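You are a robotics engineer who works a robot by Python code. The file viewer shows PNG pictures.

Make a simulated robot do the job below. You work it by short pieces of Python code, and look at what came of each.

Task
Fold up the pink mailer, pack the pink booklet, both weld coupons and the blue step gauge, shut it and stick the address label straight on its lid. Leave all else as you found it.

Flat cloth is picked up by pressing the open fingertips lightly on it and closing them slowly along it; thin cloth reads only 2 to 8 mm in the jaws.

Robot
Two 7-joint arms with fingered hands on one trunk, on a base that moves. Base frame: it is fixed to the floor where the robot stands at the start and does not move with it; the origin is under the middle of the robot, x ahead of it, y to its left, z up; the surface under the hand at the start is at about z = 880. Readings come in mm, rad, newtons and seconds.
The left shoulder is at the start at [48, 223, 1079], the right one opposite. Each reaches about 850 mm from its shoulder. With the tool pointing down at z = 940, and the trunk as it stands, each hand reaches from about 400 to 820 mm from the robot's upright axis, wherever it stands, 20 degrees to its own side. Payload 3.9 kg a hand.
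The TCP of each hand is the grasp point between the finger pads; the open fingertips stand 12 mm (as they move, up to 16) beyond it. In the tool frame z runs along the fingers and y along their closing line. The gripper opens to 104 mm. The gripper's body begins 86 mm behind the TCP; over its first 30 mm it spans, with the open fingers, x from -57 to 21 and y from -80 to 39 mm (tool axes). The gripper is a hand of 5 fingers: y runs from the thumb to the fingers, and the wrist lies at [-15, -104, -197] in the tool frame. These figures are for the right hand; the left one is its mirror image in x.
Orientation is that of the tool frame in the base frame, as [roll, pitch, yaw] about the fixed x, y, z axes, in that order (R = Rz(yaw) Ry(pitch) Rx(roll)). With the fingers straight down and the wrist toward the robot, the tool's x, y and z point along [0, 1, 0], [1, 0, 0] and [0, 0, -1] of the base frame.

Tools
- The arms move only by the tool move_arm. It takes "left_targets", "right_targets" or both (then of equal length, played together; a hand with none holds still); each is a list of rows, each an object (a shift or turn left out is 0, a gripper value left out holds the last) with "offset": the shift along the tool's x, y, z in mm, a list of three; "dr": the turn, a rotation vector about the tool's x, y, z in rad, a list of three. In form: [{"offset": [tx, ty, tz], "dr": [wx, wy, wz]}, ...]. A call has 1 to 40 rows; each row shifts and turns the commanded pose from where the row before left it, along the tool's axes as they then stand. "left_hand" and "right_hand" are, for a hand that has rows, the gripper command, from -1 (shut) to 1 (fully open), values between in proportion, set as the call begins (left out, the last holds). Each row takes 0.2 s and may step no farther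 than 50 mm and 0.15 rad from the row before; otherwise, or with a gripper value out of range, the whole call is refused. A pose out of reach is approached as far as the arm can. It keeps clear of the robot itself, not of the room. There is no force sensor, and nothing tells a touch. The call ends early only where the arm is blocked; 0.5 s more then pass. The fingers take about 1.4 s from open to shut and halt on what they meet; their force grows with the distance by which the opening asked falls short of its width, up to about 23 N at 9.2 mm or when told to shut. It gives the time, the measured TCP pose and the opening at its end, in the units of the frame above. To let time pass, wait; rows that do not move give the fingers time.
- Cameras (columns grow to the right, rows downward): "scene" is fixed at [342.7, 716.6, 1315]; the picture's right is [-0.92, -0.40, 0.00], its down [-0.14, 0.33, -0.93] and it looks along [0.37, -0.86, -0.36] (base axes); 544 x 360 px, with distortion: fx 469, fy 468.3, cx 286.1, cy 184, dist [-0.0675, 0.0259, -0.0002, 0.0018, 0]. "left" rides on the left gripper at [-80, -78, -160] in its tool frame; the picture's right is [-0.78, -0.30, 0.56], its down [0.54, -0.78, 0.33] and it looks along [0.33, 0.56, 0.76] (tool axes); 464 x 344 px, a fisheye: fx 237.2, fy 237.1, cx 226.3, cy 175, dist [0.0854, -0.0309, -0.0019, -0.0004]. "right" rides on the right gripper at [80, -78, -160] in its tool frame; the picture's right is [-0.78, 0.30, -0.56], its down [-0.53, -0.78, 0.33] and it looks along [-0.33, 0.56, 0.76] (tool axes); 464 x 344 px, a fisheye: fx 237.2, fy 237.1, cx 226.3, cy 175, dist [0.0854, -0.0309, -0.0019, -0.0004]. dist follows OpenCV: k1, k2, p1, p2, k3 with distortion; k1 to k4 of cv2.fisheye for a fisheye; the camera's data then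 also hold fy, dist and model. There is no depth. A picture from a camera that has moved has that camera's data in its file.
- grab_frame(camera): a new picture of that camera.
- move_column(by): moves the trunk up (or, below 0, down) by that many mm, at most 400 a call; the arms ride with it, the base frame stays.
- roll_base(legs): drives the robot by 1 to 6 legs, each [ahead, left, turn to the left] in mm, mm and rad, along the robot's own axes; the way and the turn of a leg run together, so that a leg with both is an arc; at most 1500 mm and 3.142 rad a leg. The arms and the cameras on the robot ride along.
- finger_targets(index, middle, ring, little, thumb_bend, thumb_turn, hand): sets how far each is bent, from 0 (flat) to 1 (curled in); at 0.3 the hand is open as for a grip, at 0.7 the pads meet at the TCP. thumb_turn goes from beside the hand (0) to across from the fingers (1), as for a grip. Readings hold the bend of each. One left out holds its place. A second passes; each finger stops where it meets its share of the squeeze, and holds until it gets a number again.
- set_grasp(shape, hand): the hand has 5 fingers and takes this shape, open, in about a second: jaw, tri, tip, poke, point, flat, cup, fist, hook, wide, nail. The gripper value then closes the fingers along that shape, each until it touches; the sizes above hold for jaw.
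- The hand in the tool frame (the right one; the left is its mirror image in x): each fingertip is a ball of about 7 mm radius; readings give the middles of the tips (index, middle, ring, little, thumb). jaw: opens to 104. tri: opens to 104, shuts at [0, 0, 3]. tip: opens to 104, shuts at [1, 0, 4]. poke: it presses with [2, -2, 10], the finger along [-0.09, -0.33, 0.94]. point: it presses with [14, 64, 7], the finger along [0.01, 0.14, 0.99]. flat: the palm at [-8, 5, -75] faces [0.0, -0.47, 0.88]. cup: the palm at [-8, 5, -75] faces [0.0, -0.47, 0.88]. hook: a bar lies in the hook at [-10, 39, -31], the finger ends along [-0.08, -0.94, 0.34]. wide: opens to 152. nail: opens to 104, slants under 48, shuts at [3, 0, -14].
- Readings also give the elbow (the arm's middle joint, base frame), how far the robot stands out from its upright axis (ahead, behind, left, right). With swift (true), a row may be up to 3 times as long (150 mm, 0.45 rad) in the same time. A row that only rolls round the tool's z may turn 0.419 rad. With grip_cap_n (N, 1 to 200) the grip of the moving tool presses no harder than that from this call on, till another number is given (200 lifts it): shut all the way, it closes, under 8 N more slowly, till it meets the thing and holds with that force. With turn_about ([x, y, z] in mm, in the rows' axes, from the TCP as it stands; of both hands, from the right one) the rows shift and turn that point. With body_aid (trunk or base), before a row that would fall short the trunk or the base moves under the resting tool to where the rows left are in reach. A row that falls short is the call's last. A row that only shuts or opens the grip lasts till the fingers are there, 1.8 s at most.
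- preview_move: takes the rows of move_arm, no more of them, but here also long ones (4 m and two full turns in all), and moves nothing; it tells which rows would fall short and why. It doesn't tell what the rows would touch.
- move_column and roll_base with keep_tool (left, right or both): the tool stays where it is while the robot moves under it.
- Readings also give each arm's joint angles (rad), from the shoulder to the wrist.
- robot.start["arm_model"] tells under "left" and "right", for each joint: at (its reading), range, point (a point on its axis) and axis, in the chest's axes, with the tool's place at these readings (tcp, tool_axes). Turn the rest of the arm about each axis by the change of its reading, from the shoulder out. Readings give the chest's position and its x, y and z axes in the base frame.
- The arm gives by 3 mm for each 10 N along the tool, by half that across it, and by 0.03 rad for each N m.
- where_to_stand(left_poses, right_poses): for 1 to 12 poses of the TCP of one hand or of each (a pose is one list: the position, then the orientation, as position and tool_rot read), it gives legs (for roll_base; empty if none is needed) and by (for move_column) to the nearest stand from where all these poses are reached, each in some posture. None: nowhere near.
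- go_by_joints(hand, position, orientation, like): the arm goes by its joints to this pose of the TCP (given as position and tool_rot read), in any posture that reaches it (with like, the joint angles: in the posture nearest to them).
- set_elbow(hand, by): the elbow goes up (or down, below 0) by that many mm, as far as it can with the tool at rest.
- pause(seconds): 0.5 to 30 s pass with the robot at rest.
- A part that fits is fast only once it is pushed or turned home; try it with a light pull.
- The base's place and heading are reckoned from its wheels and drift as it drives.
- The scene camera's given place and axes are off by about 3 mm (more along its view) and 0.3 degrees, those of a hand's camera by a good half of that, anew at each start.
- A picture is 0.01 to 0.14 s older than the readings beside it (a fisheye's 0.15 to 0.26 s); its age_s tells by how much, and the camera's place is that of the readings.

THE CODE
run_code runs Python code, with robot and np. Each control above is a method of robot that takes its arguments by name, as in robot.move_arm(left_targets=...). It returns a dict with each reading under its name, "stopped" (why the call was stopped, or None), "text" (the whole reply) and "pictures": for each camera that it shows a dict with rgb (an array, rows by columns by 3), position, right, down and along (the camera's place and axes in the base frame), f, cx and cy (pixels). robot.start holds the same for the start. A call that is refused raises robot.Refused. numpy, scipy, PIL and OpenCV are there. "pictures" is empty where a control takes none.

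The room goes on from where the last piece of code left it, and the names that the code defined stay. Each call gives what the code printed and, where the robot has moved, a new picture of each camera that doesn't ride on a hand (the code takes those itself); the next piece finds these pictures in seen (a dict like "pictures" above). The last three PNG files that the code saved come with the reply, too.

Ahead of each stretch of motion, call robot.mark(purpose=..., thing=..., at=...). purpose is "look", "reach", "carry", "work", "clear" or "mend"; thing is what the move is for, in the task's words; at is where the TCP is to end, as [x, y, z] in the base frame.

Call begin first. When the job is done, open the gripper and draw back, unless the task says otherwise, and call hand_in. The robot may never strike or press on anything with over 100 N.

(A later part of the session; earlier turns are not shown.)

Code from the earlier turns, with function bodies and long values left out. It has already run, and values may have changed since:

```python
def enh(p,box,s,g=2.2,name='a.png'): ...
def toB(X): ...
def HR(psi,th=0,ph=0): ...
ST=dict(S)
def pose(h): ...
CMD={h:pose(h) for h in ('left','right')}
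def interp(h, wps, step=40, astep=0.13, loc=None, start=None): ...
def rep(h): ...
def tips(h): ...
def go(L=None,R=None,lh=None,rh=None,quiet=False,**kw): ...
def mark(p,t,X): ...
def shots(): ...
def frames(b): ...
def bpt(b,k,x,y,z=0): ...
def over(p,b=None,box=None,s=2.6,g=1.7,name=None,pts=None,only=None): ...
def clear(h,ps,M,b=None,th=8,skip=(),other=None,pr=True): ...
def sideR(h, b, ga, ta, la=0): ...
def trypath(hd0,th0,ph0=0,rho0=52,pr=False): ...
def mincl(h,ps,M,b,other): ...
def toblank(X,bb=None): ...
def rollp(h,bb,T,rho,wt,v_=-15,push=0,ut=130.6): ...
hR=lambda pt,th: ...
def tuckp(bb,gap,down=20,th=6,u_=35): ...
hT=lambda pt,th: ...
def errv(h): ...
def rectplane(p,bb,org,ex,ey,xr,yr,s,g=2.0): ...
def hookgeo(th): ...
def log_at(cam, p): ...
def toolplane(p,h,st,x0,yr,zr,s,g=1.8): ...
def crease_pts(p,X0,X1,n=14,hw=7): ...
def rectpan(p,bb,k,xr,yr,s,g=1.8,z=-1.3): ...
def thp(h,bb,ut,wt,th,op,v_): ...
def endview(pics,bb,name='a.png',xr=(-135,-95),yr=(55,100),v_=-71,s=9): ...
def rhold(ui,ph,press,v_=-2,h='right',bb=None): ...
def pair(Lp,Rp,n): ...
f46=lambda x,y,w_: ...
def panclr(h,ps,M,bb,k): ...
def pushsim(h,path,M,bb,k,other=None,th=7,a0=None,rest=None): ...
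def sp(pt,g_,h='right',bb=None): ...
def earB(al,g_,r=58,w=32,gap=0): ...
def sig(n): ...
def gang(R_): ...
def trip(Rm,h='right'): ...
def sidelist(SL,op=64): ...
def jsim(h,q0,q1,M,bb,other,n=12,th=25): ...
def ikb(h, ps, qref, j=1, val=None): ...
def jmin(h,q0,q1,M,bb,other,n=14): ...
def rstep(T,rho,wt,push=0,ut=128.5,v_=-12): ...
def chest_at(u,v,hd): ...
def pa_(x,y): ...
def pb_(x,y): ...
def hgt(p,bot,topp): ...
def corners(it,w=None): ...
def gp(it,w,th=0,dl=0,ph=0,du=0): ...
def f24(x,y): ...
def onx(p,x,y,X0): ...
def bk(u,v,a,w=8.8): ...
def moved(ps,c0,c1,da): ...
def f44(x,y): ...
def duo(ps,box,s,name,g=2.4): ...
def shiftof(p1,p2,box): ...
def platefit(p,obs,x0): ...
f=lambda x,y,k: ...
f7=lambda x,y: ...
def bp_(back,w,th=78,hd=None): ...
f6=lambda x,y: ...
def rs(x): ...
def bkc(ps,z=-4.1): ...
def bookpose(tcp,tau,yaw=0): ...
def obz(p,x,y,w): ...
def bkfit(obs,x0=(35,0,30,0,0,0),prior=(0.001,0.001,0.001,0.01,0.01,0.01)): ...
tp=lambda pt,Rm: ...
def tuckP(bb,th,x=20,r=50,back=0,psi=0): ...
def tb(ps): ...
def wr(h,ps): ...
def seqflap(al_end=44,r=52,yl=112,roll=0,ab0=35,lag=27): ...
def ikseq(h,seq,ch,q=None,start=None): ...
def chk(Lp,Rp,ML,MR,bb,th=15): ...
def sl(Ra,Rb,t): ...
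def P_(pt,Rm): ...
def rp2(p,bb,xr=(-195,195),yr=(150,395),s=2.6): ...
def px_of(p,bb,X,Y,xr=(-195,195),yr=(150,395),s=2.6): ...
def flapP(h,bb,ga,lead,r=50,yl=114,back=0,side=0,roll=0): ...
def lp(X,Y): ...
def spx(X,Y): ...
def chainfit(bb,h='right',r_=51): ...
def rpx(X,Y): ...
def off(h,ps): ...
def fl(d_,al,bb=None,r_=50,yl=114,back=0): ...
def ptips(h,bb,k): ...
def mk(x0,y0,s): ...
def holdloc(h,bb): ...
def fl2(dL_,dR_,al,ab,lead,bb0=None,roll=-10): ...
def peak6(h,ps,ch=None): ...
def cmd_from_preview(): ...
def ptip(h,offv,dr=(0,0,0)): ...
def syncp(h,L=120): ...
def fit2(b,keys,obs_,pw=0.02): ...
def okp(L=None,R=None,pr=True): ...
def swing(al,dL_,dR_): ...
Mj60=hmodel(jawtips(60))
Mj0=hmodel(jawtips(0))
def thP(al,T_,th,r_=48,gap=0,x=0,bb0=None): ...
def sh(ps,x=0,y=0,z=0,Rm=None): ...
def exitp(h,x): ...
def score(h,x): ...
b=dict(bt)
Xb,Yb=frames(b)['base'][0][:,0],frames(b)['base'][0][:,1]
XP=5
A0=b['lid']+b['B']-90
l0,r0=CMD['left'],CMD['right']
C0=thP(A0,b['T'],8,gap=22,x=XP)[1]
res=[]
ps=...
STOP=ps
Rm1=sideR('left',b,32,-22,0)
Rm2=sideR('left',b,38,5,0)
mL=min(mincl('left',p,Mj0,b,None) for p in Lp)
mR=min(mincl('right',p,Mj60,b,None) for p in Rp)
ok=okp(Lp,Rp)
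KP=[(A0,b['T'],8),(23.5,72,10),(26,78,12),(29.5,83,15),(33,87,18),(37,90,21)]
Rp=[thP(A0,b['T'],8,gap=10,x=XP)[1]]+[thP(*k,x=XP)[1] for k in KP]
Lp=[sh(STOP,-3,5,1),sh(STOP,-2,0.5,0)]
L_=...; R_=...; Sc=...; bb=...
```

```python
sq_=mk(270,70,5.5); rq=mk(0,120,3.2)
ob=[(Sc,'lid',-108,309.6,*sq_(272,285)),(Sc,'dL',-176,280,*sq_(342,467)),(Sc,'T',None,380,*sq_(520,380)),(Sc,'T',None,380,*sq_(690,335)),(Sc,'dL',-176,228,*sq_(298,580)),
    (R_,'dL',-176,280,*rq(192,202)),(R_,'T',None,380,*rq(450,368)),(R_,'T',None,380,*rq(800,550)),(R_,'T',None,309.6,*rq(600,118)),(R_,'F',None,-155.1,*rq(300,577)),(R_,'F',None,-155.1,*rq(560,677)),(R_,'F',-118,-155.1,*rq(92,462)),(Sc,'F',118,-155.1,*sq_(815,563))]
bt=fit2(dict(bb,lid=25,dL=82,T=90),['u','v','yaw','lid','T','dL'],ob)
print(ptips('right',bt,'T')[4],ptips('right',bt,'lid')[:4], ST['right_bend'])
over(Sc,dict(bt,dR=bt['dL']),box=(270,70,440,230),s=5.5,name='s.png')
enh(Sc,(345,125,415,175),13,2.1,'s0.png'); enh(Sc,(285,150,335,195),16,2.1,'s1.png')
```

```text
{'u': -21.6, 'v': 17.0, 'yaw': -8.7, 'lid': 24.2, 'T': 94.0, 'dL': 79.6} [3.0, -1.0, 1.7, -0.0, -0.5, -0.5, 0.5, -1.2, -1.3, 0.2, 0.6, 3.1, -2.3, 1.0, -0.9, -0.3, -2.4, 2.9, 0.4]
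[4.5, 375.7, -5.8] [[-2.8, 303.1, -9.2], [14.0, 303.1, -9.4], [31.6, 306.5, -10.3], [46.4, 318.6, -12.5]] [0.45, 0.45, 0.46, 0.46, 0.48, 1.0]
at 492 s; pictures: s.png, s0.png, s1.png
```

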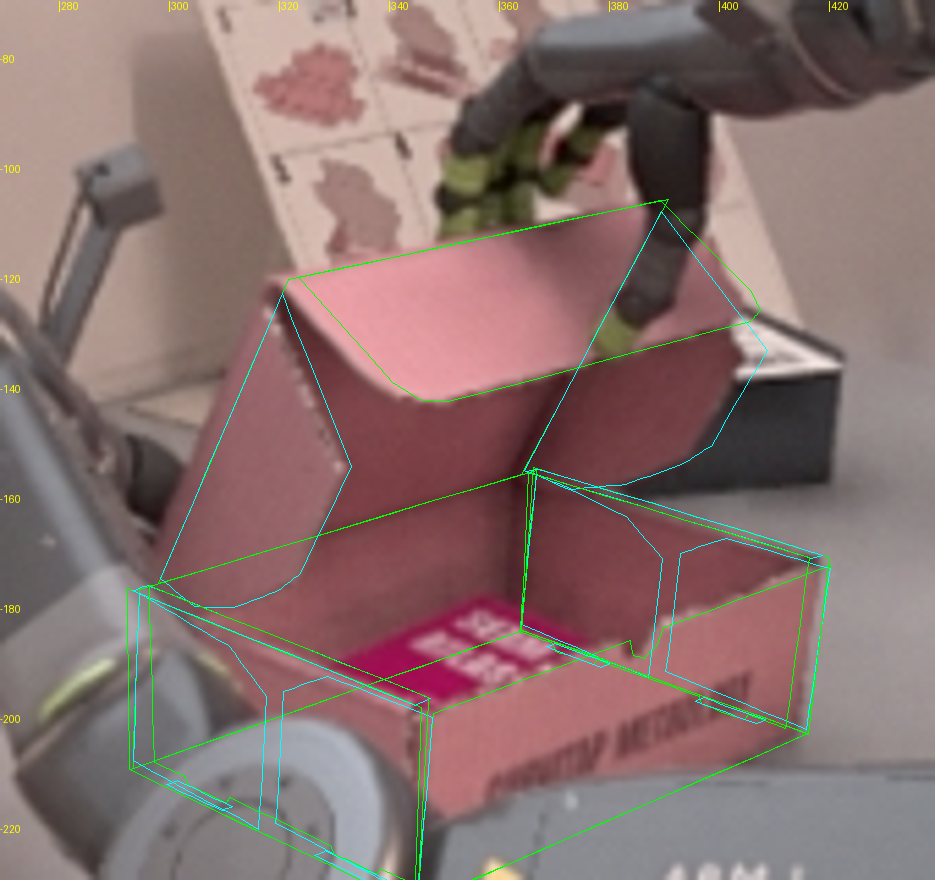

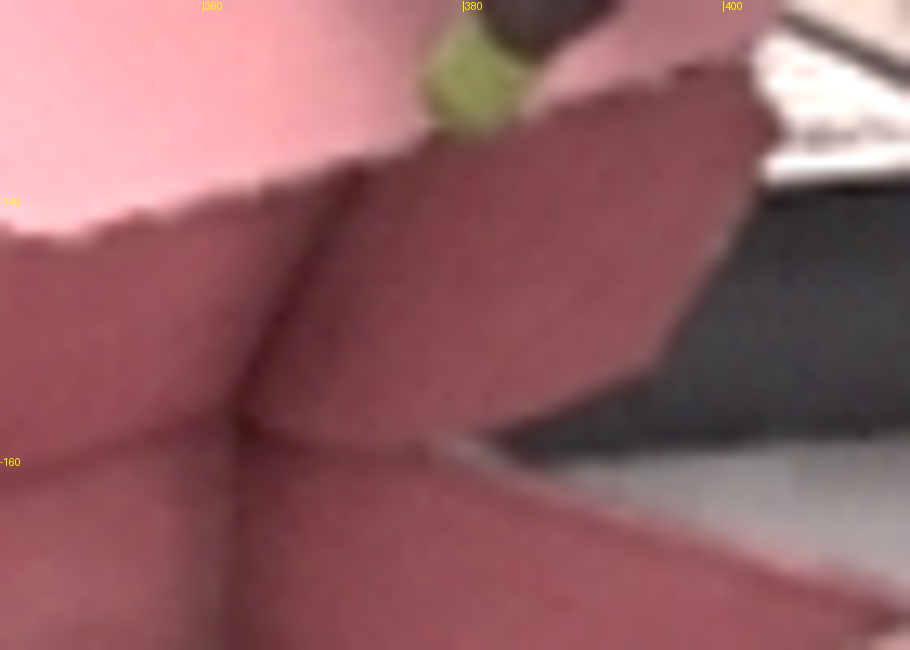

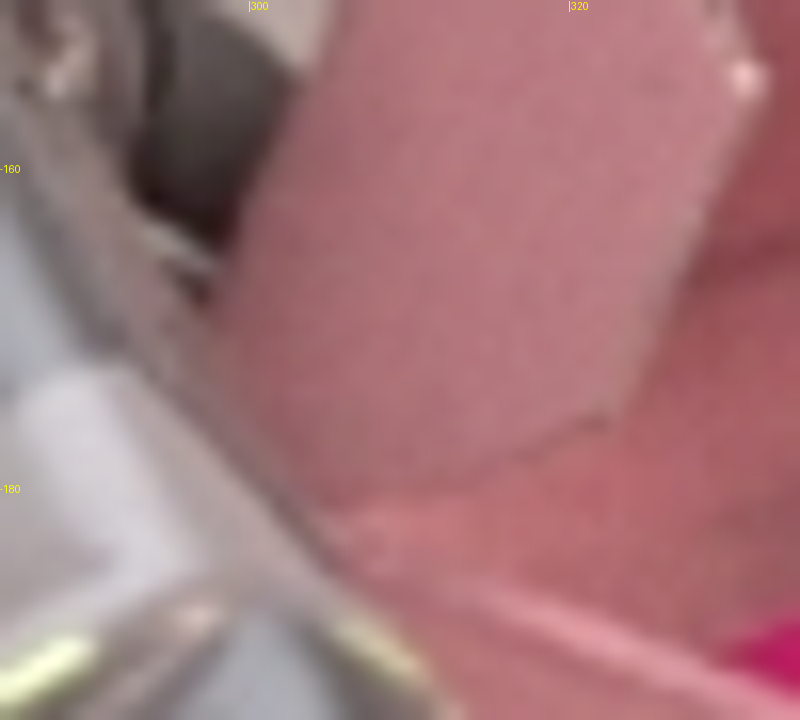

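```python
TE=((-87,380,-2.6),(87,380,-2.6)); TC=((-103,308,-2.6),(103,308,-2.6)); FE=((-118,-155.1,-1.3),(118,-155.1,-1.3))
ob=[(Sc,'T',*TC,*sq_(320,268)),(Sc,'T',*TC,*sq_(620,208)),(Sc,'dL',-176,280,*sq_(342,467)),(Sc,'T',*TE,*sq_(520,380)),(Sc,'T',*TE,*sq_(690,335)),(Sc,'dL',-176,228,*sq_(298,580)),(Sc,'lid',(-110,200,-2.6),(-110,300,-2.6),*sq_(218,410)),(Sc,'lid',(108,160,0),(108,300,0),*sq_(545,415)),
    (R_,'dL',-176,280,*rq(192,202)),(R_,'T',*TE,*rq(450,368)),(R_,'T',*TE,*rq(800,550)),(R_,'T',*TC,*rq(600,118)),(R_,'F',*FE,*rq(300,577)),(R_,'F',*FE,*rq(560,677)),(R_,'F',-118,-155.1,*rq(88,458)),(Sc,'F',*FE,*sq_(700,607)),(Sc,'F',*FE,*sq_(480,692))]
bt=fit2(dict(bb,lid=25,dL=82,T=90),['u','v','yaw','lid','T','dL','F'],ob)
print(ptips('right',bt,'T')[4],ptips('right',bt,'lid')[:4])
over(Sc,dict(bt,dR=bt['dL']),box=(270,70,440,230),s=5.5,name='s.png')
over(L_,bt,box=(100,150,464,344),s=2.6,name='l.png',only=['B','lid','base'])
```

```text
{'u': -21.1, 'v': 20.4, 'yaw': -8.8, 'lid': 25.6, 'T': 92.5, 'dL': 79.5, 'F': 85.2} [-0.1, 0.4, 0.9, 1.1, -0.4, -0.4, -0.6, -0.5, -0.5, -0.6, -0.9, 0.7, -0.1, 2.4, -0.7, 0.3, -1.7, 1.2, -1.7, -1.5, -1.0]
[4.6, 375.1, -7.1] [[-2.7, 304.5, -9.6], [14.1, 304.5, -9.8], [31.6, 307.8, -10.8], [46.4, 319.9, -13.3]]
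at 492 s; pictures: s.png, l.png
```

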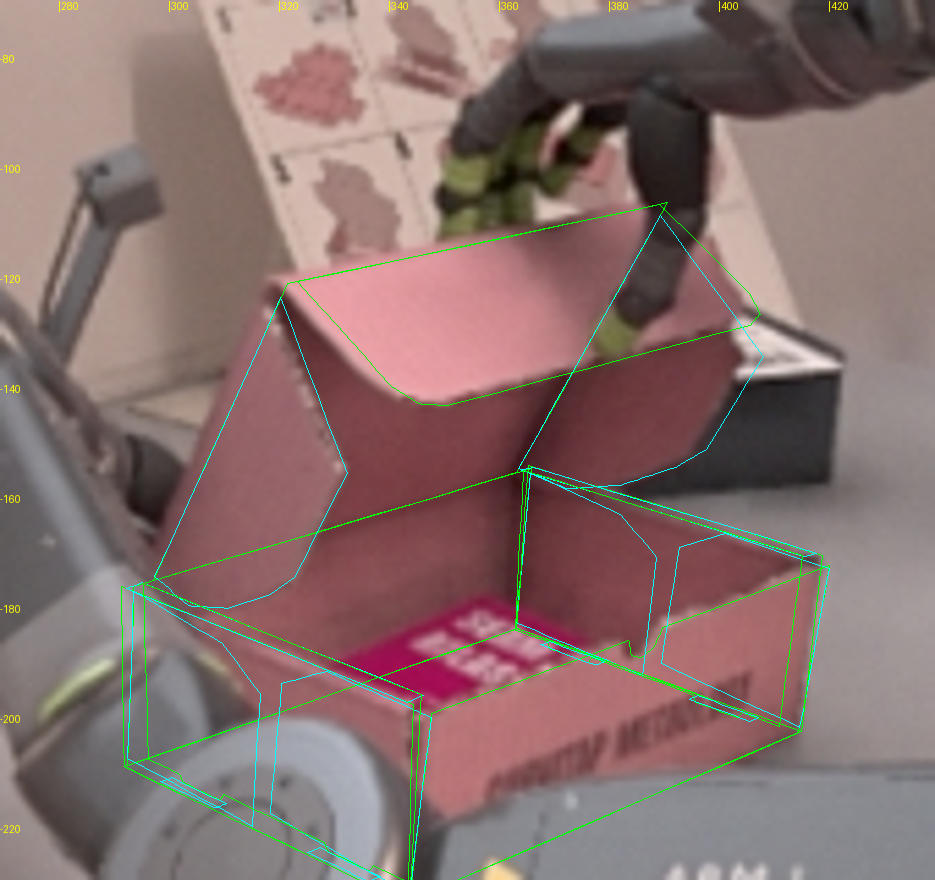

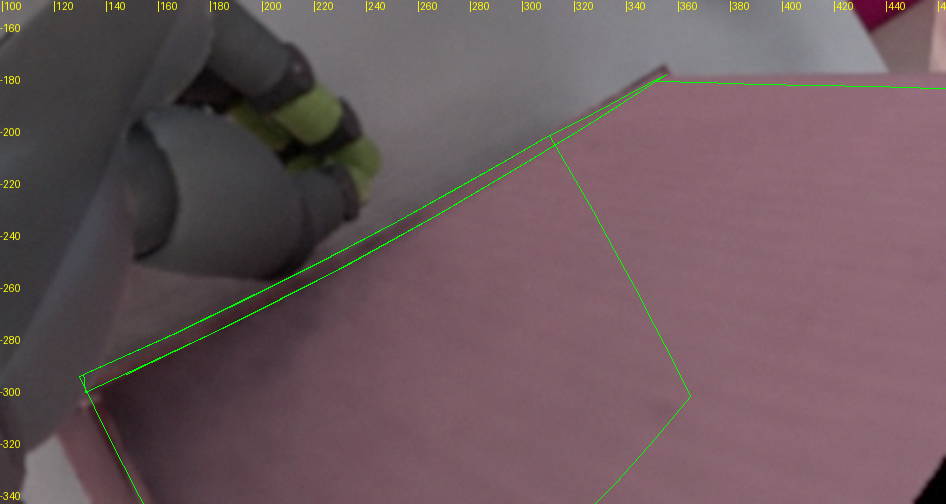

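```python
b=dict(bt,dR=bt['dL'],F=87); Xb,Yb=frames(b)['base'][0][:,0],frames(b)['base'][0][:,1]
FT=np.array(ST['right_fingertips']); zT=-7.1; zL=-9.7
def tmpl(al,T_,th,x=4.6):
    bb=dict(b,T=T_); bb['lid']=al+90-bb['B']; Rm=HR(bb['yaw'],th); Fm=frames(bb)
    def pp(r_): return bpt(bb,'T',x,309.6+r_,zT-1.5)-Rm@FT[4]
    def fz(r_): return ((pp(r_)+Rm@FT[1]-Fm['lid'][1])@Fm['lid'][0])
    rr=np.arange(25,75,0.25); z=np.array([fz(r_)[2] for r_ in rr]); r_=rr[np.argmin(np.abs(z-zL))]
    return bb,(pp(r_),Rm),r_,309.6-fz(r_)[1]
A0=b['lid']+b['B']-90; t0=tmpl(A0,b['T'],21); print(A0,tb(t0[1]),tb(pose('right')),t0[2:])
KP=[(30,93,17),(33,94,14),(36,95,13),(40,96,13),(44,98,15),(48,101,19),(53,105,24),(57,108,28)]
for k in KP: t=tmpl(*k); print(k,tb(t[1]),np.round(t[2:],1),wr('right',t[1]))
ER_=CMD['right'][0]-pose('right')[0]
Rp=[(tmpl(*k)[1][0]+ER_,tmpl(*k)[1][1]) for k in KP]
if okp(None,Rp):
    r=go(None,Rp[:3])
    S=shots(); L_,R_,Sc=S['left'],S['right'],S['scene']; bb=tmpl(*KP[2])[0]
    over(Sc,bb,box=(270,70,440,230),s=5.5,name='s.png')
    over(R_,bb,box=(0,100,300,344),s=3.2,name='r.png')
    print(ptips('right',bb,'T')[4],ptips('right',bb,'lid')[:4],ST['right_bend'])
```

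```text
28.34467121556162 [  4. -24. 203.] [  4. -24. 201.] (np.float64(65.25), np.float64(4.157958873473547))
(30, 93, 17) [  4. -25. 196.] [64.  12.1] (array([  19., -182.,  354.]), 414)
(33, 94, 14) [  4. -27. 188.] [61.8 20.7] (array([  19., -176.,  354.]), 418)
(36, 95, 13) [  4. -30. 180.] [59.8 26.5] (array([  19., -175.,  349.]), 417)
(40, 96, 13) [  4. -33. 171.] [57.2 32.1] (array([  19., -179.,  340.]), 411)
(44, 98, 15) [  4. -37. 162.] [56.  36.3] (array([  19., -188.,  325.]), 398)
(48, 101, 19) [  4. -40. 152.] [56.  39.3] (array([  19., -203.,  304.]), 381)
(53, 105, 24) [  4. -43. 139.] [56.2 43.3] (array([  19., -218.,  277.]), 362)
(57, 108, 28) [  4. -44. 129.] [56.8 46.4] (array([  19., -229.,  254.]), 350)
8 rows: every row is in reach
right tcp [-22.6 -12.9 179.5] err [ 0.9 -0.7  2.3] rot err 0.004 w 50.0 q [ 1.85  0.32 -1.25  1.84  0.9  -1.79  1.35] elb [ 252. -212.  253.]
[3.6, 365.3, -6.7] [[-2.1, 286.4, -0.5], [15.1, 286.5, -2.0], [30.3, 289.0, -4.3], [46.9, 301.0, -4.9]] [0.5, 0.5, 0.49, 0.53, 0.52, 1.0]
at 493 s; pictures: scene, s.png, r.png
```

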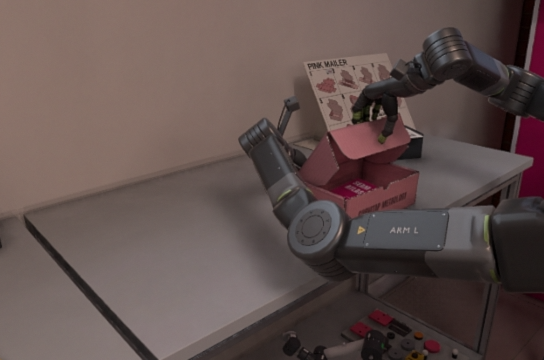

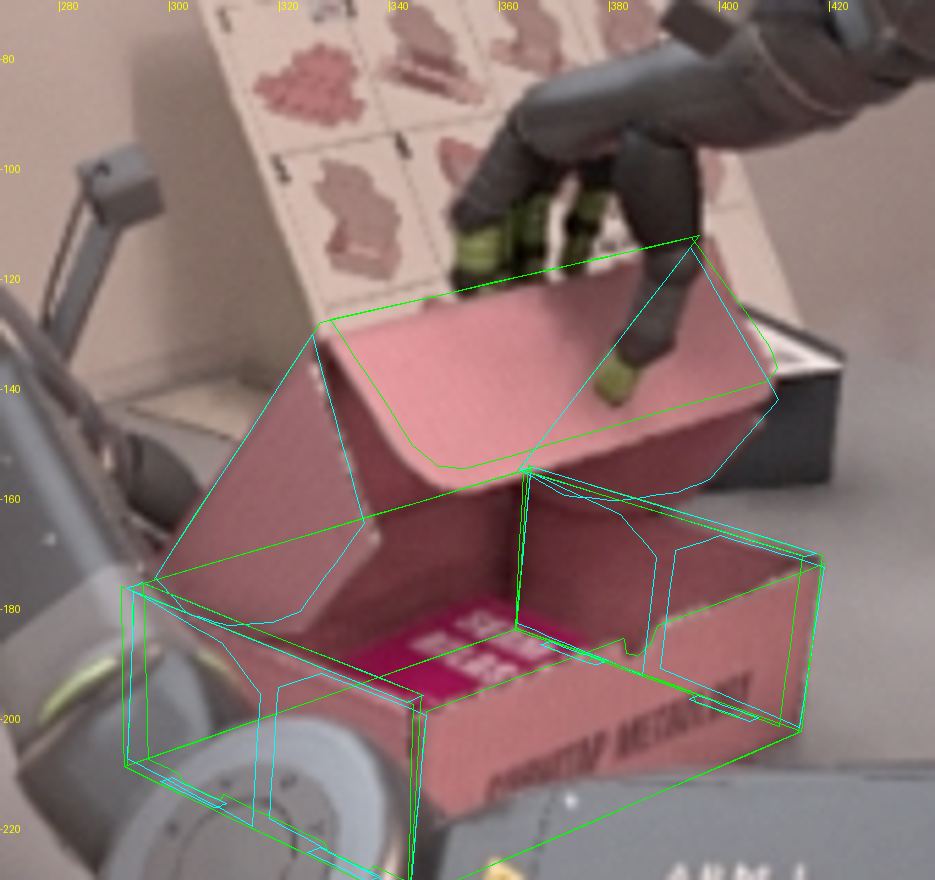

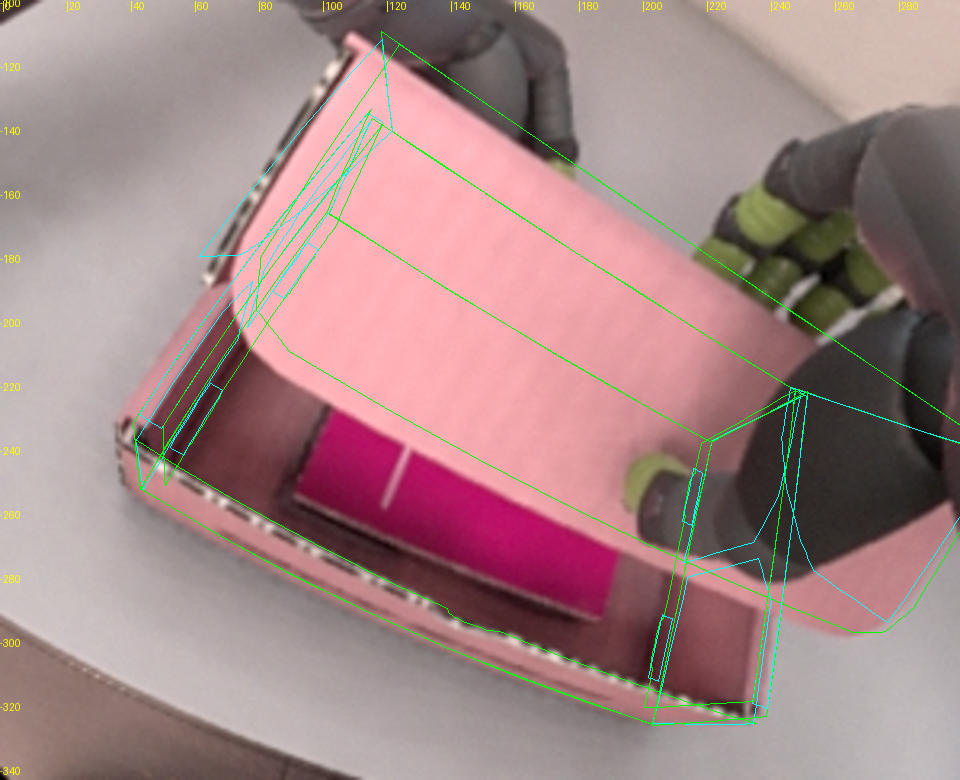

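```python
rq=mk(0,100,3.2)
ob=[(Sc,'T',*TC,*sq_(360,323)),(Sc,'T',*TC,*sq_(600,268)),(Sc,'dL',-176,280,*sq_(376,540)),(Sc,'T',*TE,*sq_(540,472)),(Sc,'T',*TE,*sq_(740,407)),(Sc,'lid',(-110,200,-2.6),(-110,300,-2.6),*sq_(245,430)),
    (R_,'dL',-176,280,*rq(212,282)),(R_,'T',*TE,*rq(450,475)),(R_,'T',*TE,*rq(700,590)),(R_,'T',*TC,*rq(620,208)),(R_,'T',*TC,*rq(420,75)),(R_,'F',*FE,*rq(300,548)),(R_,'F',*FE,*rq(620,685)),(R_,'F',-118,-155.1,*rq(128,440)),(Sc,'F',*FE,*sq_(700,607)),(Sc,'F',*FE,*sq_(480,692)),(Sc,'lid',(108,160,0),(108,300,0),*sq_(512,480))]
bt=fit2(dict(bb,lid=37,dL=84,T=95),['u','v','yaw','lid','T','dL','F'],ob)
print(ptips('right',bt,'T')[4],ptips('right',bt,'lid')[:4],ptips('left',bt,'B')[4])
over(R_,dict(bt,dR=bt['dL']),box=(0,100,300,344),s=3.2,name='r.png')
```

```text
{'u': -22.3, 'v': 22.3, 'yaw': -9.0, 'lid': 35.8, 'T': 93.6, 'dL': 85.4, 'F': 84.7} [0.5, 0.5, 0.0, -0.4, 1.9, 0.7, 0.0, -0.3, 0.3, 1.4, -0.2, -1.5, -0.6, 0.8, -0.6, 0.3, -0.2, -1.4, -0.7, 0.8]
[5.3, 359.6, -8.3] [[-0.6, 287.3, -5.0], [16.6, 287.3, -6.5], [31.8, 289.6, -8.9], [48.4, 301.5, -10.1]] [-23.9, 131.2, -18.4]
at 493 s; pictures: r.png
```

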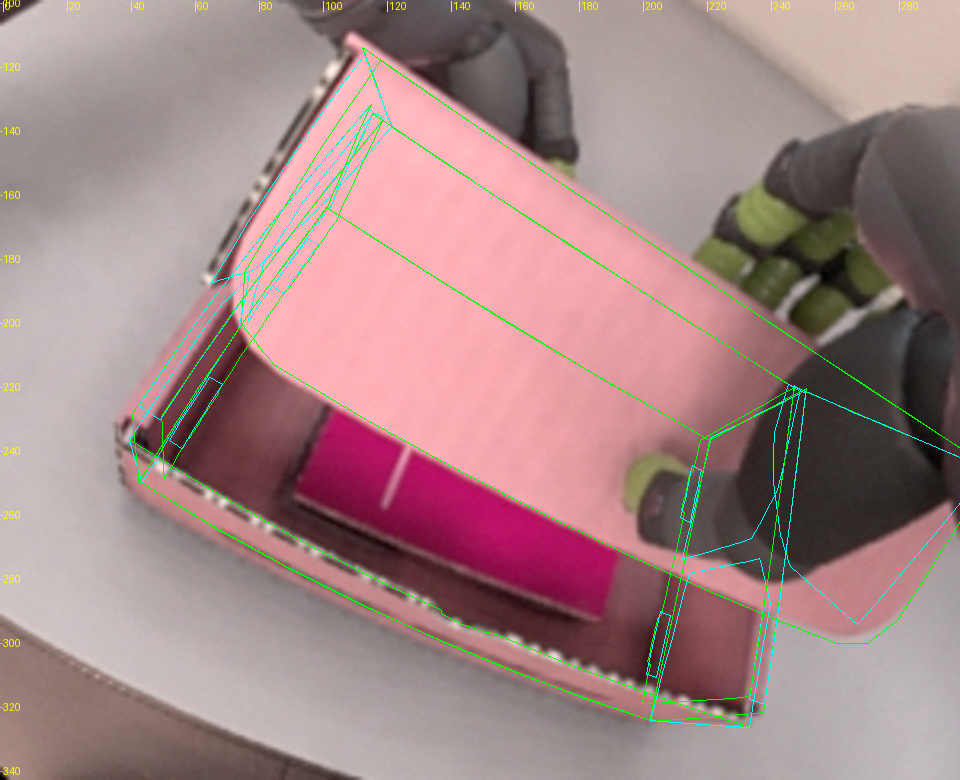

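```python
b=dict(bt,dR=bt['dL'],F=85.5); Xb,Yb=frames(b)['base'][0][:,0],frames(b)['base'][0][:,1]
FT=np.array(ST['right_fingertips']); ER_=CMD['right'][0]-pose('right')[0]
def grip(al,T_,r_=50,s_=22.3,x=5.3,zT=-8.3,zL=-6.5,dth=0):
    bb=dict(b,T=T_); bb['lid']=al+90-bb['B']
    pT=bpt(bb,'T',x,309.6+r_,zT); pL=bpt(bb,'lid',x,309.6-s_,zL); d=pL-pT
    th=np.degrees(np.arctan2(d[2],d@Yb))+dth
    Rm=HR(bb['yaw'],th); return bb,(pT-Rm@FT[4]+ER_,Rm),th,np.linalg.norm(d)
A0=b['lid']+b['B']-90; g0=grip(A0,b['T']); DTH=13-g0[2]; print(A0,g0[2:],DTH)
KP=[(42,96),(46,99),(50,101.5),(54,103.5),(57.5,104.5)]
G=[grip(*k,dth=DTH) for k in KP]
for k,g in zip(KP,G): print(k,tb(g[1]),np.round(g[2:],1),wr('right',g[1]),'tip',toblank(toB(bpt(g[0],'T',0,380,-2.6)[None]))[0].round())
print('front wall top',toblank(toB(bpt(b,'F',30,-155.1,0)[None]))[0].round(1))
Lp=[sh(CMD['left'],0,-3,0),sh(CMD['left'],0,-5,0)]
if okp(Lp,[g[1] for g in G]):
    r=go(Lp,[g[1] for g in G])
    S=shots(); L_,R_,Sc=S['left'],S['right'],S['scene']; bb=G[-1][0]
    over(Sc,bb,box=(270,90,440,240),s=5.5,name='s.png')
    over(R_,bb,box=(0,100,340,344),s=2.9,name='r.png')
    print(ptips('right',bb,'T')[4],ptips('right',bb,'lid')[:4],ST['right_bend'])
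```

```text
38.56155639654094 (np.float64(12.795373493504258), np.float64(63.203351134535495)) 0.20462650649574243
(42, 96) [  4. -39. 170.] [18.3 62.5] (array([  19., -200.,  324.]), 393) tip [  0. -76. 141.]
(46, 99) [  4. -44. 160.] [24.6 61.5] (array([  19., -220.,  296.]), 369) tip [  0. -77. 128.]
(50, 101.5) [  4. -48. 151.] [30.5 60.7] (array([  19., -238.,  268.]), 349) tip [  0. -78. 115.]
(54, 103.5) [  4. -52. 142.] [36.1 60. ] (array([  19., -252.,  240.]), 334) tip [  0. -78. 104.]
(57.5, 104.5) [  4. -56. 134.] [40.3 59.7] (array([  19., -263.,  217.]), 324) tip [  0. -78.  94.]
front wall top [ 30.  -84.6  75.8]
5 rows: every row is in reach
left tcp [-32.6 114.9  54. ] err [ 0.2 -0.8  0. ] rot err 0.003 w 0.1 q [ 1.34  0.29 -0.78  0.96  1.54 -1.2   0.52] elb [-355. -150.  102.]
right tcp [-27.6 -34.9 135.3] err [-0.8 -1.4  1.2] rot err 0.006 w 62.9 q [ 1.77  0.34 -1.57  2.2   0.3  -1.89  1.66] elb [ 252. -213.  223.]
[3.3, 371.2, -15.1] [[-2.2, 284.8, -11.2], [14.7, 284.4, -11.8], [31.8, 288.8, -13.0], [47.6, 299.4, -18.2]] [0.47, 0.47, 0.47, 0.47, 0.45, 0.99]
at 495 s; pictures: scene, s.png, r.png
```

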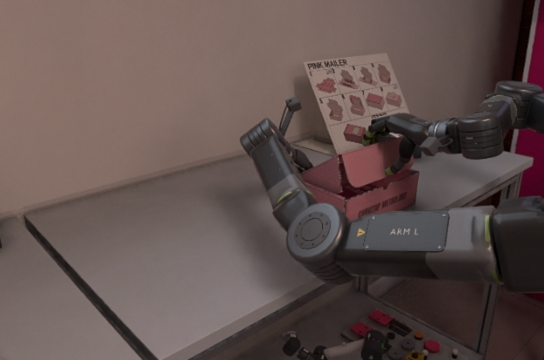

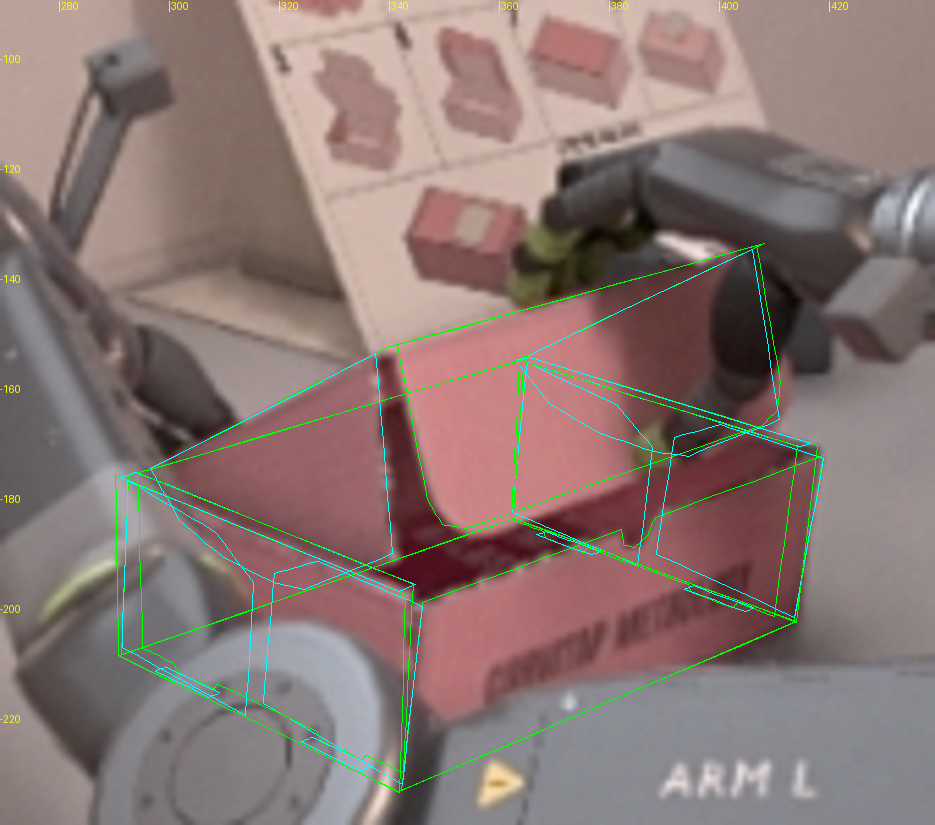

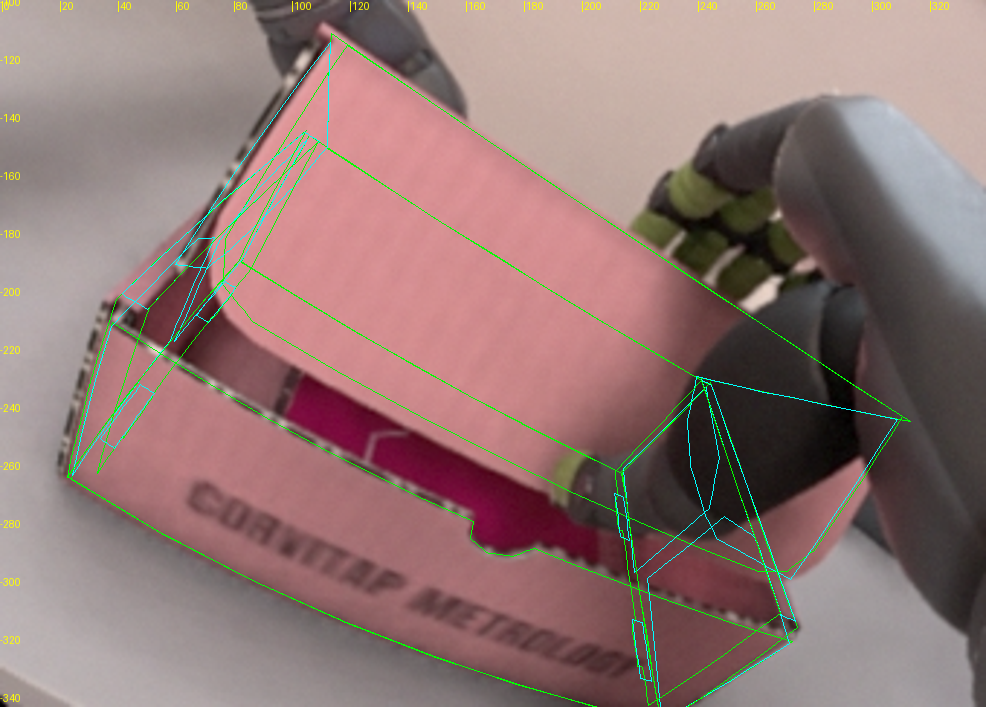

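```python
rq=mk(0,100,2.9); sq_=mk(270,90,5.5)
ob=[(Sc,'T',*TC,*sq_(420,340)),(Sc,'T',*TC,*sq_(590,295)),(Sc,'T',*TE,*sq_(500,528)),(Sc,'T',*TE,*sq_(620,483)),(Sc,'lid',(-110,200,-2.6),(-110,300,-2.6),*sq_(270,405)),
    (R_,'dL',-176,280,*rq(180,268)),(R_,'T',*TE,*rq(330,381)),(R_,'T',*TE,*rq(520,482)),(R_,'T',*TE,*rq(735,572)),(R_,'T',*TC,*rq(600,210)),(R_,'T',*TC,*rq(400,72)),(R_,'F',*FE,*rq(260,412)),(R_,'F',*FE,*rq(700,603)),(R_,'F',-118,-155.1,*rq(108,318)),(R_,'F',118,-155.1,*rq(795,630)),(R_,'base',-119.5,-78.6,*rq(62,470)),(Sc,'F',*FE,*sq_(700,500)),(Sc,'F',*FE,*sq_(480,587))]
bt=fit2(dict(bb,T=100),['u','v','yaw','lid','T','dL','F'],ob)
print(ptips('right',bt,'T')[4],ptips('right',bt,'lid')[:4],ptips('left',bt,'B')[4])
b=dict(bt,dR=bt['dL']); Xb,Yb=frames(b)['base'][0][:,0],frames(b)['base'][0][:,1]
tipT=lambda bb:toblank(toB(bpt(bb,'T',0,380,-2.6)[None]))[0].round(1)
print('tip',tipT(b),'front wall top',toblank(toB(bpt(b,'F',30,-155.1,0)[None]))[0].round(1))
over(R_,b,box=(0,100,340,344),s=2.9,name='r.png',only=['T','F'])
```

```text
{'u': -24.5, 'v': 24.8, 'yaw': -8.3, 'lid': 55.1, 'T': 96.3, 'dL': 88.0, 'F': 85.8} [0.7, 1.3, 0.8, 0.5, 1.0, -0.4, 0.6, -0.8, 0.5, 0.3, 0.1, -0.8, -0.2, -1.3, 0.7, -0.3, -2.9, 0.6, 0.9, 0.9, 0.3, 0.9]
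[4.7, 372.5, -8.5] [[-0.0, 286.5, -11.0], [16.9, 286.3, -11.6], [33.9, 290.8, -12.6], [49.7, 301.6, -17.8]] [-20.9, 132.0, -10.8]
tip [ -0.  -87.   96.8] front wall top [ 30.  -84.1  75.8]
at 495 s; pictures: r.png
```

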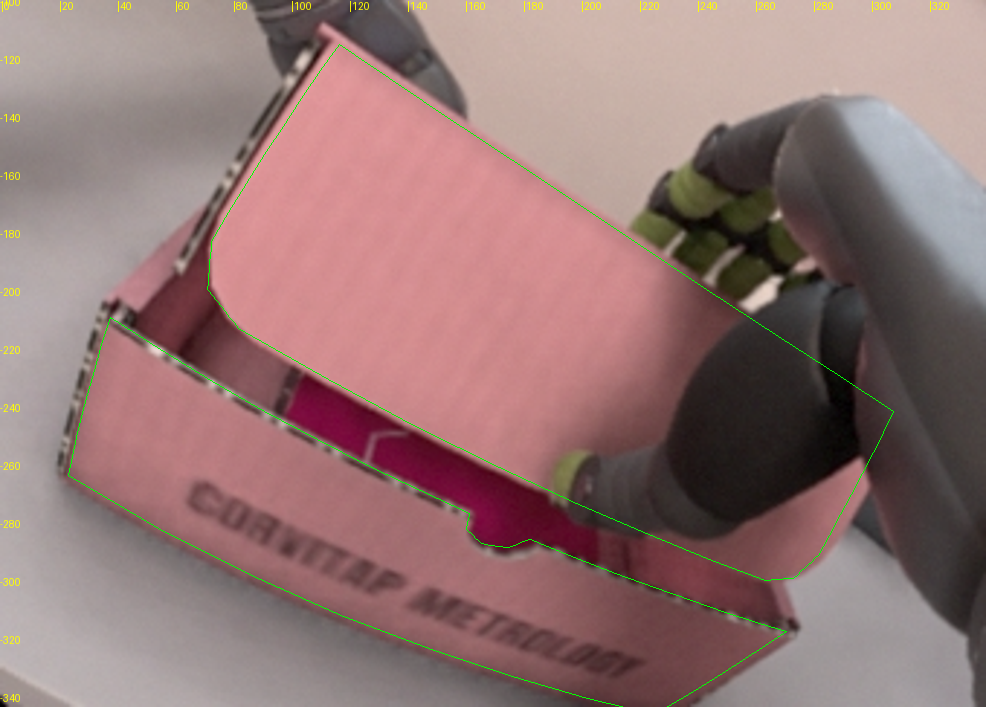

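```python
FT=np.array(ST['right_fingertips']); ER_=CMD['right'][0]-pose('right')[0]; zT=-7.0; zL=-11.0
A0=b['lid']+b['B']-90; t0=tmpl(A0,b['T'],40.3); print(A0,tb(t0[1]),tb(pose('right')),t0[2:])
KP=[(58,99,37),(58,103,33),(58.5,107,30),(59,110,29)]
for k in KP: t=tmpl(*k); print(k,tb(t[1]),np.round(t[2:],1),wr('right',t[1]),tipT(t[0]))
Rp=[(tmpl(*k)[1][0]+ER_,tmpl(*k)[1][1]) for k in KP]
if okp(None,Rp):
    r=go(None,Rp)
    S=shots(); L_,R_,Sc=S['left'],S['right'],S['scene']; bb=tmpl(*KP[-1])[0]
    over(Sc,bb,box=(270,90,440,240),s=5.5,name='s.png',only=['T','F'])
    over(R_,bb,box=(0,100,340,344),s=2.9,name='r.png',only=['T','F'])
    print(ptips('right',bb,'T')[4],ptips('right',bb,'lid')[:4],ST['right_bend']); rep('left')
```

```text
57.93188231888985 [  5. -60. 135.] [  6. -59. 135.] (np.float64(63.5), np.float64(23.2504910925212))
(58, 99, 37) [  5. -55. 133.] [62.  30.4] (array([  20., -257.,  227.]), 328) [  0.  -84.   95.2]
(58, 103, 33) [  5. -49. 130.] [60.  39.4] (array([  20., -243.,  239.]), 340) [ -0.  -79.5  93.2]
(58.5, 107, 30) [  5. -43. 127.] [58.2 47.3] (array([  20., -232.,  246.]), 349) [  0.  -75.   90.3]
(59, 110, 29) [  5. -40. 124.] [57.8 52. ] (array([  20., -227.,  246.]), 354) [  0.  -71.5  88.1]
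4 rows: every row is in reach
right tcp [-24.5 -15.9 125. ] err [-0.  -1.5  1.7] rot err 0.004 w 59.6 q [ 1.77  0.36 -1.47  2.08  0.53 -1.76  1.57] elb [ 265. -216.  222.]
[6.4, 365.1, -6.6] [[-0.1, 258.3, -10.8], [16.8, 257.8, -11.3], [34.4, 261.1, -13.2], [49.7, 271.0, -20.8]] [0.47, 0.47, 0.47, 0.47, 0.48, 0.99]
left tcp [-32.8 114.8  53.9] err [ 0.  -0.9 -0.1] rot err 0.003 w 0.1 q [ 1.35  0.29 -0.78  0.97  1.54 -1.2   0.52] elb [-355. -148.  101.]
at 496 s; pictures: scene, s.png, r.png
```

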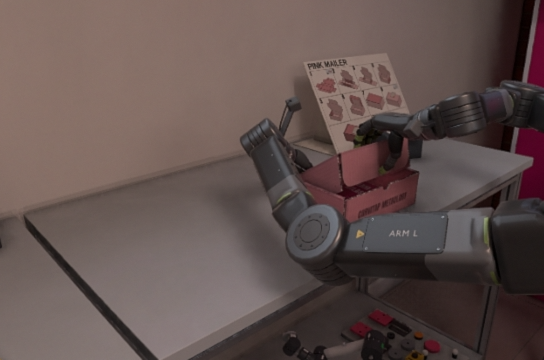

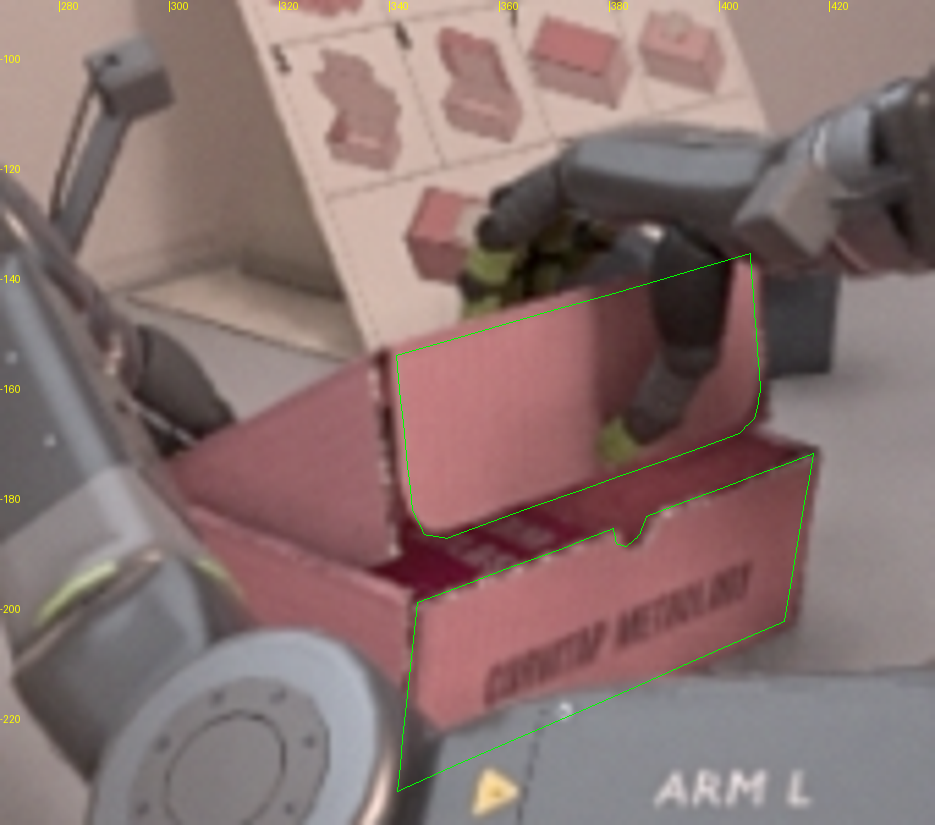

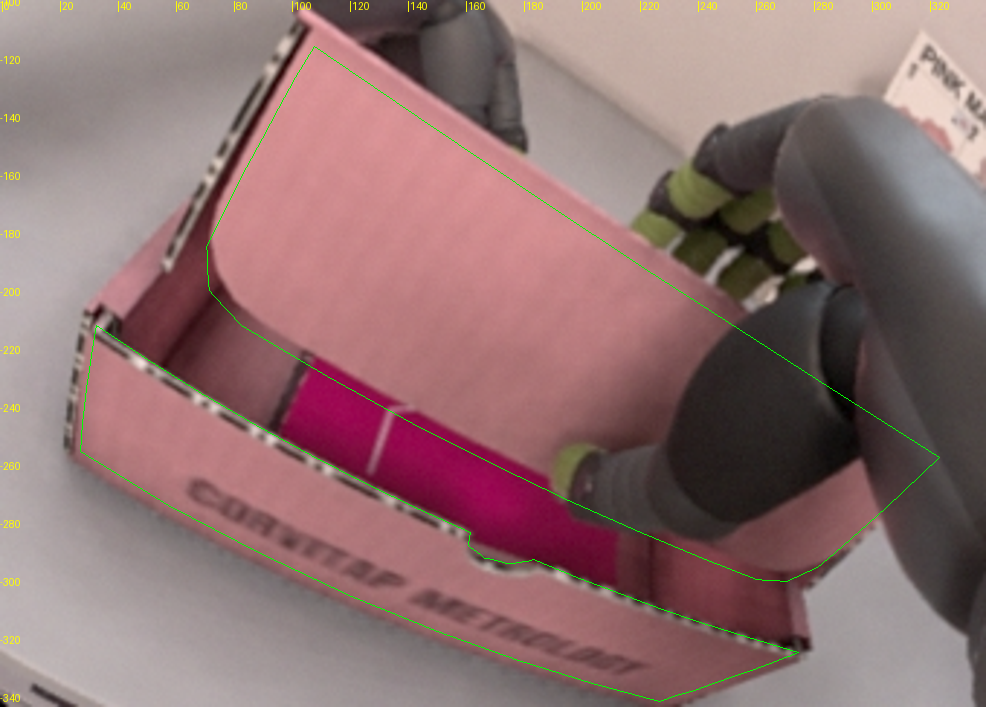

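```python
FT=np.array(ST['right_fingertips']); ER_=CMD['right'][0]-pose('right')[0]; zT=-6.0; zL=-11.3
t0=tmpl(58.5,109,29,x=6); print(tb(t0[1]),tb(pose('right')),t0[2:])
KP=[(61.5,109,31),(64.5,108,33),(67.5,106.5,35)]
for k in KP: t=tmpl(*k,x=3); print(k,tb(t[1]),np.round(t[2:],1),wr('right',t[1]),tipT(t[0]),clear('right',t[1],Mj60,t[0],8))
Rp=[(tmpl(*k,x=x_)[1][0]+ER_,tmpl(*k)[1][1]) for k,x_ in zip(KP,(5,4,3))]
if okp(None,Rp):
    r=go(None,Rp)
    S=shots(); L_,R_,Sc=S['left'],S['right'],S['scene']; bb=tmpl(*KP[-1])[0]
    over(Sc,bb,box=(270,90,440,240),s=5.5,name='s.png',only=[' '])
    over(R_,bb,box=(0,100,340,344),s=2.9,name='r.png',only=['T'])
    print(ptips('right',bb,'T')[4],ptips('right',bb,'lid')[:4],ST['right_bend']); rep('left')
```

```text
[  5. -42. 127.] [  6. -40. 125.] (np.float64(55.5), np.float64(49.29508780403421))
(61.5, 109, 31) [  3. -44. 121.] [54.8 50.2] (array([  18., -234.,  236.]), 350) [  0.  -73.   81.9] ['lid/t1 -1', 'lid/t0 -0', 'T/tt -6', 'T/th 0']
(64.5, 108, 33) [  2. -46. 115.] [53.8 50.1] (array([  17., -241.,  224.]), 344) [  0.  -74.2  74.4] ['lid/t1 -1', 'lid/t0 -0', 'T/tt -6', 'T/th 0']
(67.5, 106.5, 35) [  2. -49. 110.] [52.8 49.5] (array([  17., -247.,  211.]), 338) [ -0.  -75.6  66.8] ['F/tt 4', 'lid/t1 -1', 'lid/t0 -0', 'T/tt -6', 'T/th 0']
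3 rows: every row is in reach
right tcp [-27.2 -22.1 109.4] err [1.9 0.3 1.3] rot err 0.007 w 61.5 q [ 1.74  0.35 -1.56  2.14  0.37 -1.81  1.64] elb [ 260. -213.  210.]
[4.9, 361.0, -4.0] [[-2.2, 257.2, -12.2], [15.2, 258.0, -11.4], [32.8, 261.2, -13.6], [48.2, 270.7, -21.5]] [0.46, 0.46, 0.47, 0.47, 0.46, 1.0]
left tcp [-32.1 114.8  53.9] err [ 0.6 -0.9 -0.1] rot err 0.001 w 0.1 q [ 1.35  0.29 -0.78  0.97  1.54 -1.2   0.52] elb [-355. -148.  101.]
at 497 s; pictures: scene, s.png, r.png
```

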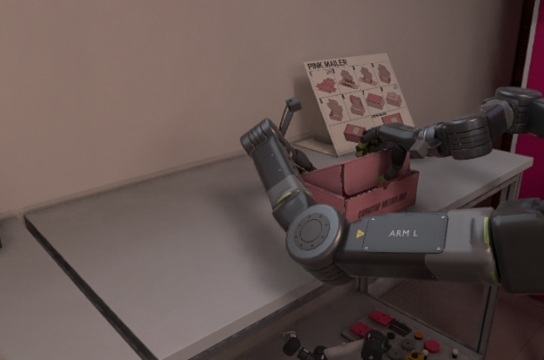

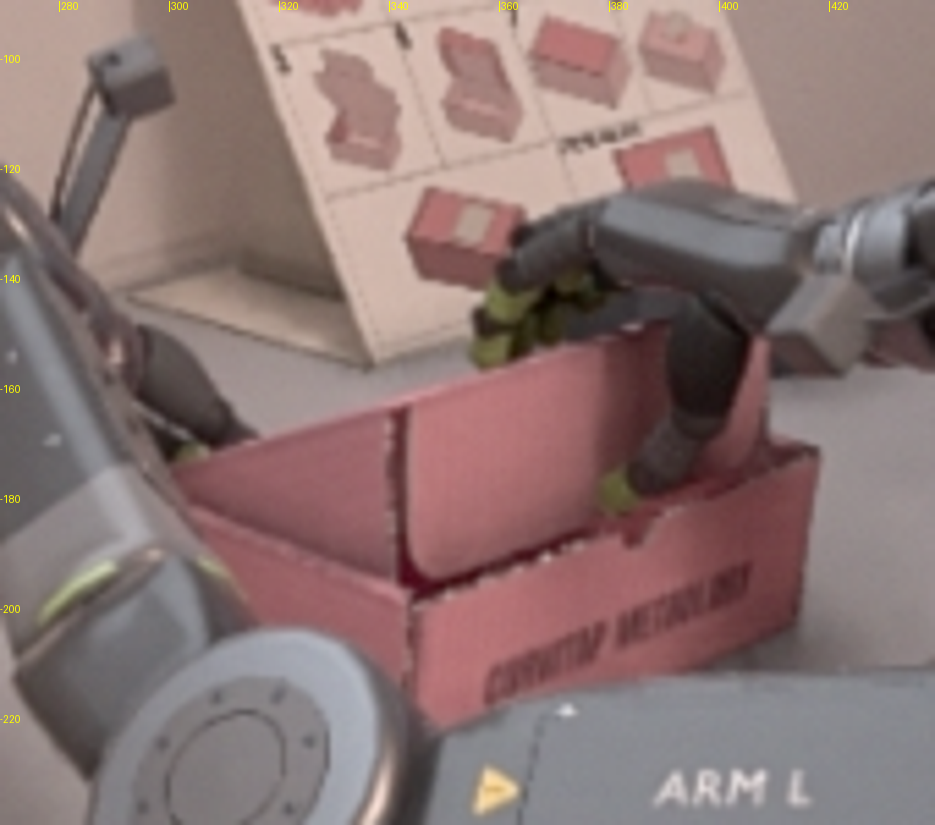

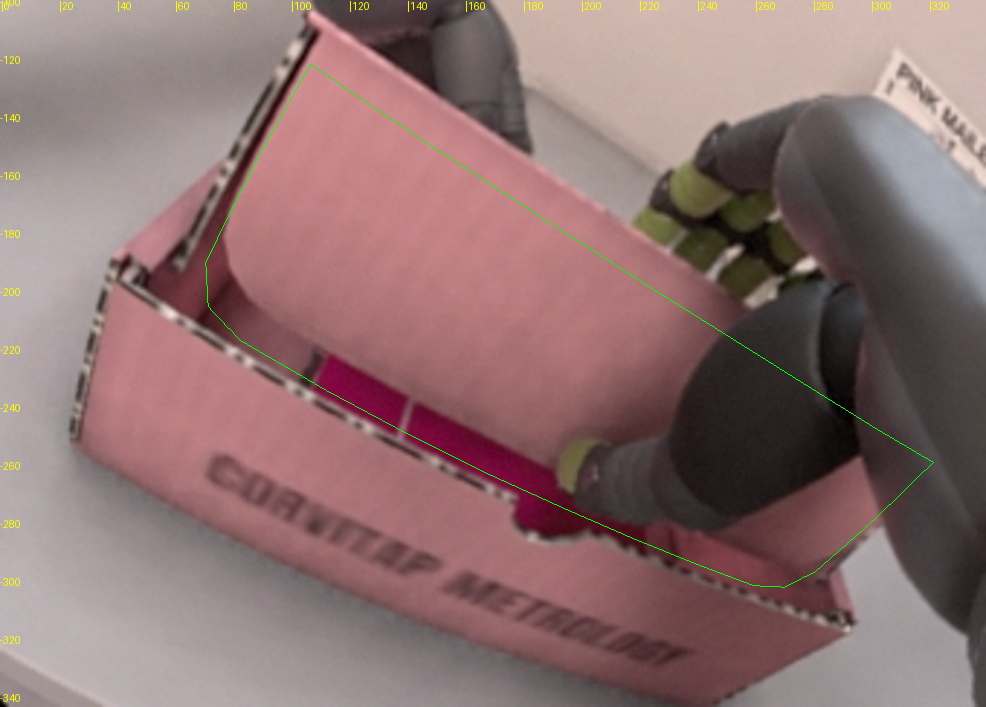

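```python
ob=[(Sc,'T',*TC,*sq_(440,397)),(Sc,'T',*TC,*sq_(600,342)),(Sc,'T',*TE,*sq_(470,570)),(Sc,'T',*TE,*sq_(580,527)),(Sc,'lid',(-110,200,-2.6),(-110,300,-2.6),*sq_(300,428)),(Sc,'T',(-103,312,-2.6),(-103,365,-2.6),*sq_(408,480)),
    (R_,'dL',-176,280,*rq(178,268)),(R_,'T',*TE,*rq(340,363)),(R_,'T',*TE,*rq(520,452)),(R_,'T',*TE,*rq(750,540)),(R_,'T',*TC,*rq(600,205)),(R_,'T',*TC,*rq(400,75)),(R_,'F',*FE,*rq(280,378)),(R_,'F',*FE,*rq(740,590)),(R_,'F',-118,-155.1,*rq(120,278)),(R_,'F',118,-155.1,*rq(850,628)),(R_,'base',-119.5,-78.6,*rq(76,440)),(Sc,'F',*FE,*sq_(700,497)),(Sc,'F',*FE,*sq_(480,583))]
bt=fit2(dict(bb,T=110),['u','v','yaw','lid','T','dL','F'],ob)
b=dict(bt,dR=bt['dL']); Xb,Yb=frames(b)['base'][0][:,0],frames(b)['base'][0][:,1]
print(ptips('right',b,'T')[4],ptips('right',b,'lid')[:4],ptips('left',b,'B')[4])
print('alpha',b['lid']+b['B']-90,'tip',tipT(b),'front wall top',toblank(toB(bpt(b,'F',30,-155.1,0)[None]))[0].round(1),toblank(tips('right')).round(1))
over(R_,b,box=(0,100,340,344),s=2.9,name='r.png',only=['T','F'])
```

```text
{'u': -24.3, 'v': 23.5, 'yaw': -7.9, 'lid': 61.5, 'T': 114.9, 'dL': 87.5, 'F': 85.9} [2.0, 1.0, 1.5, 1.2, 1.4, 1.6, -0.1, 0.1, 2.1, 0.5, -4.0, -1.3, -0.2, -1.3, -0.4, 0.1, 0.3, -2.4, -2.0, 0.7, 0.4, -0.5, -0.2]
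[4.1, 368.3, -10.8] [[-2.6, 256.6, -7.1], [14.8, 257.4, -6.2], [32.4, 260.8, -8.1], [47.7, 270.9, -15.5]] [-20.2, 131.8, -12.2]
alpha 64.2422725553767 tip [ -0.  -65.8  74.1] front wall top [ 30.  -84.1  75.8] [[ -2.6 -11.3 127.8]
 [ 14.8 -12.5 127.4]
 [ 32.4 -14.7 130.6]
 [ 47.7 -20.5 141.6]
 [  4.1 -73.7  85.9]]
at 497 s; pictures: r.png
```

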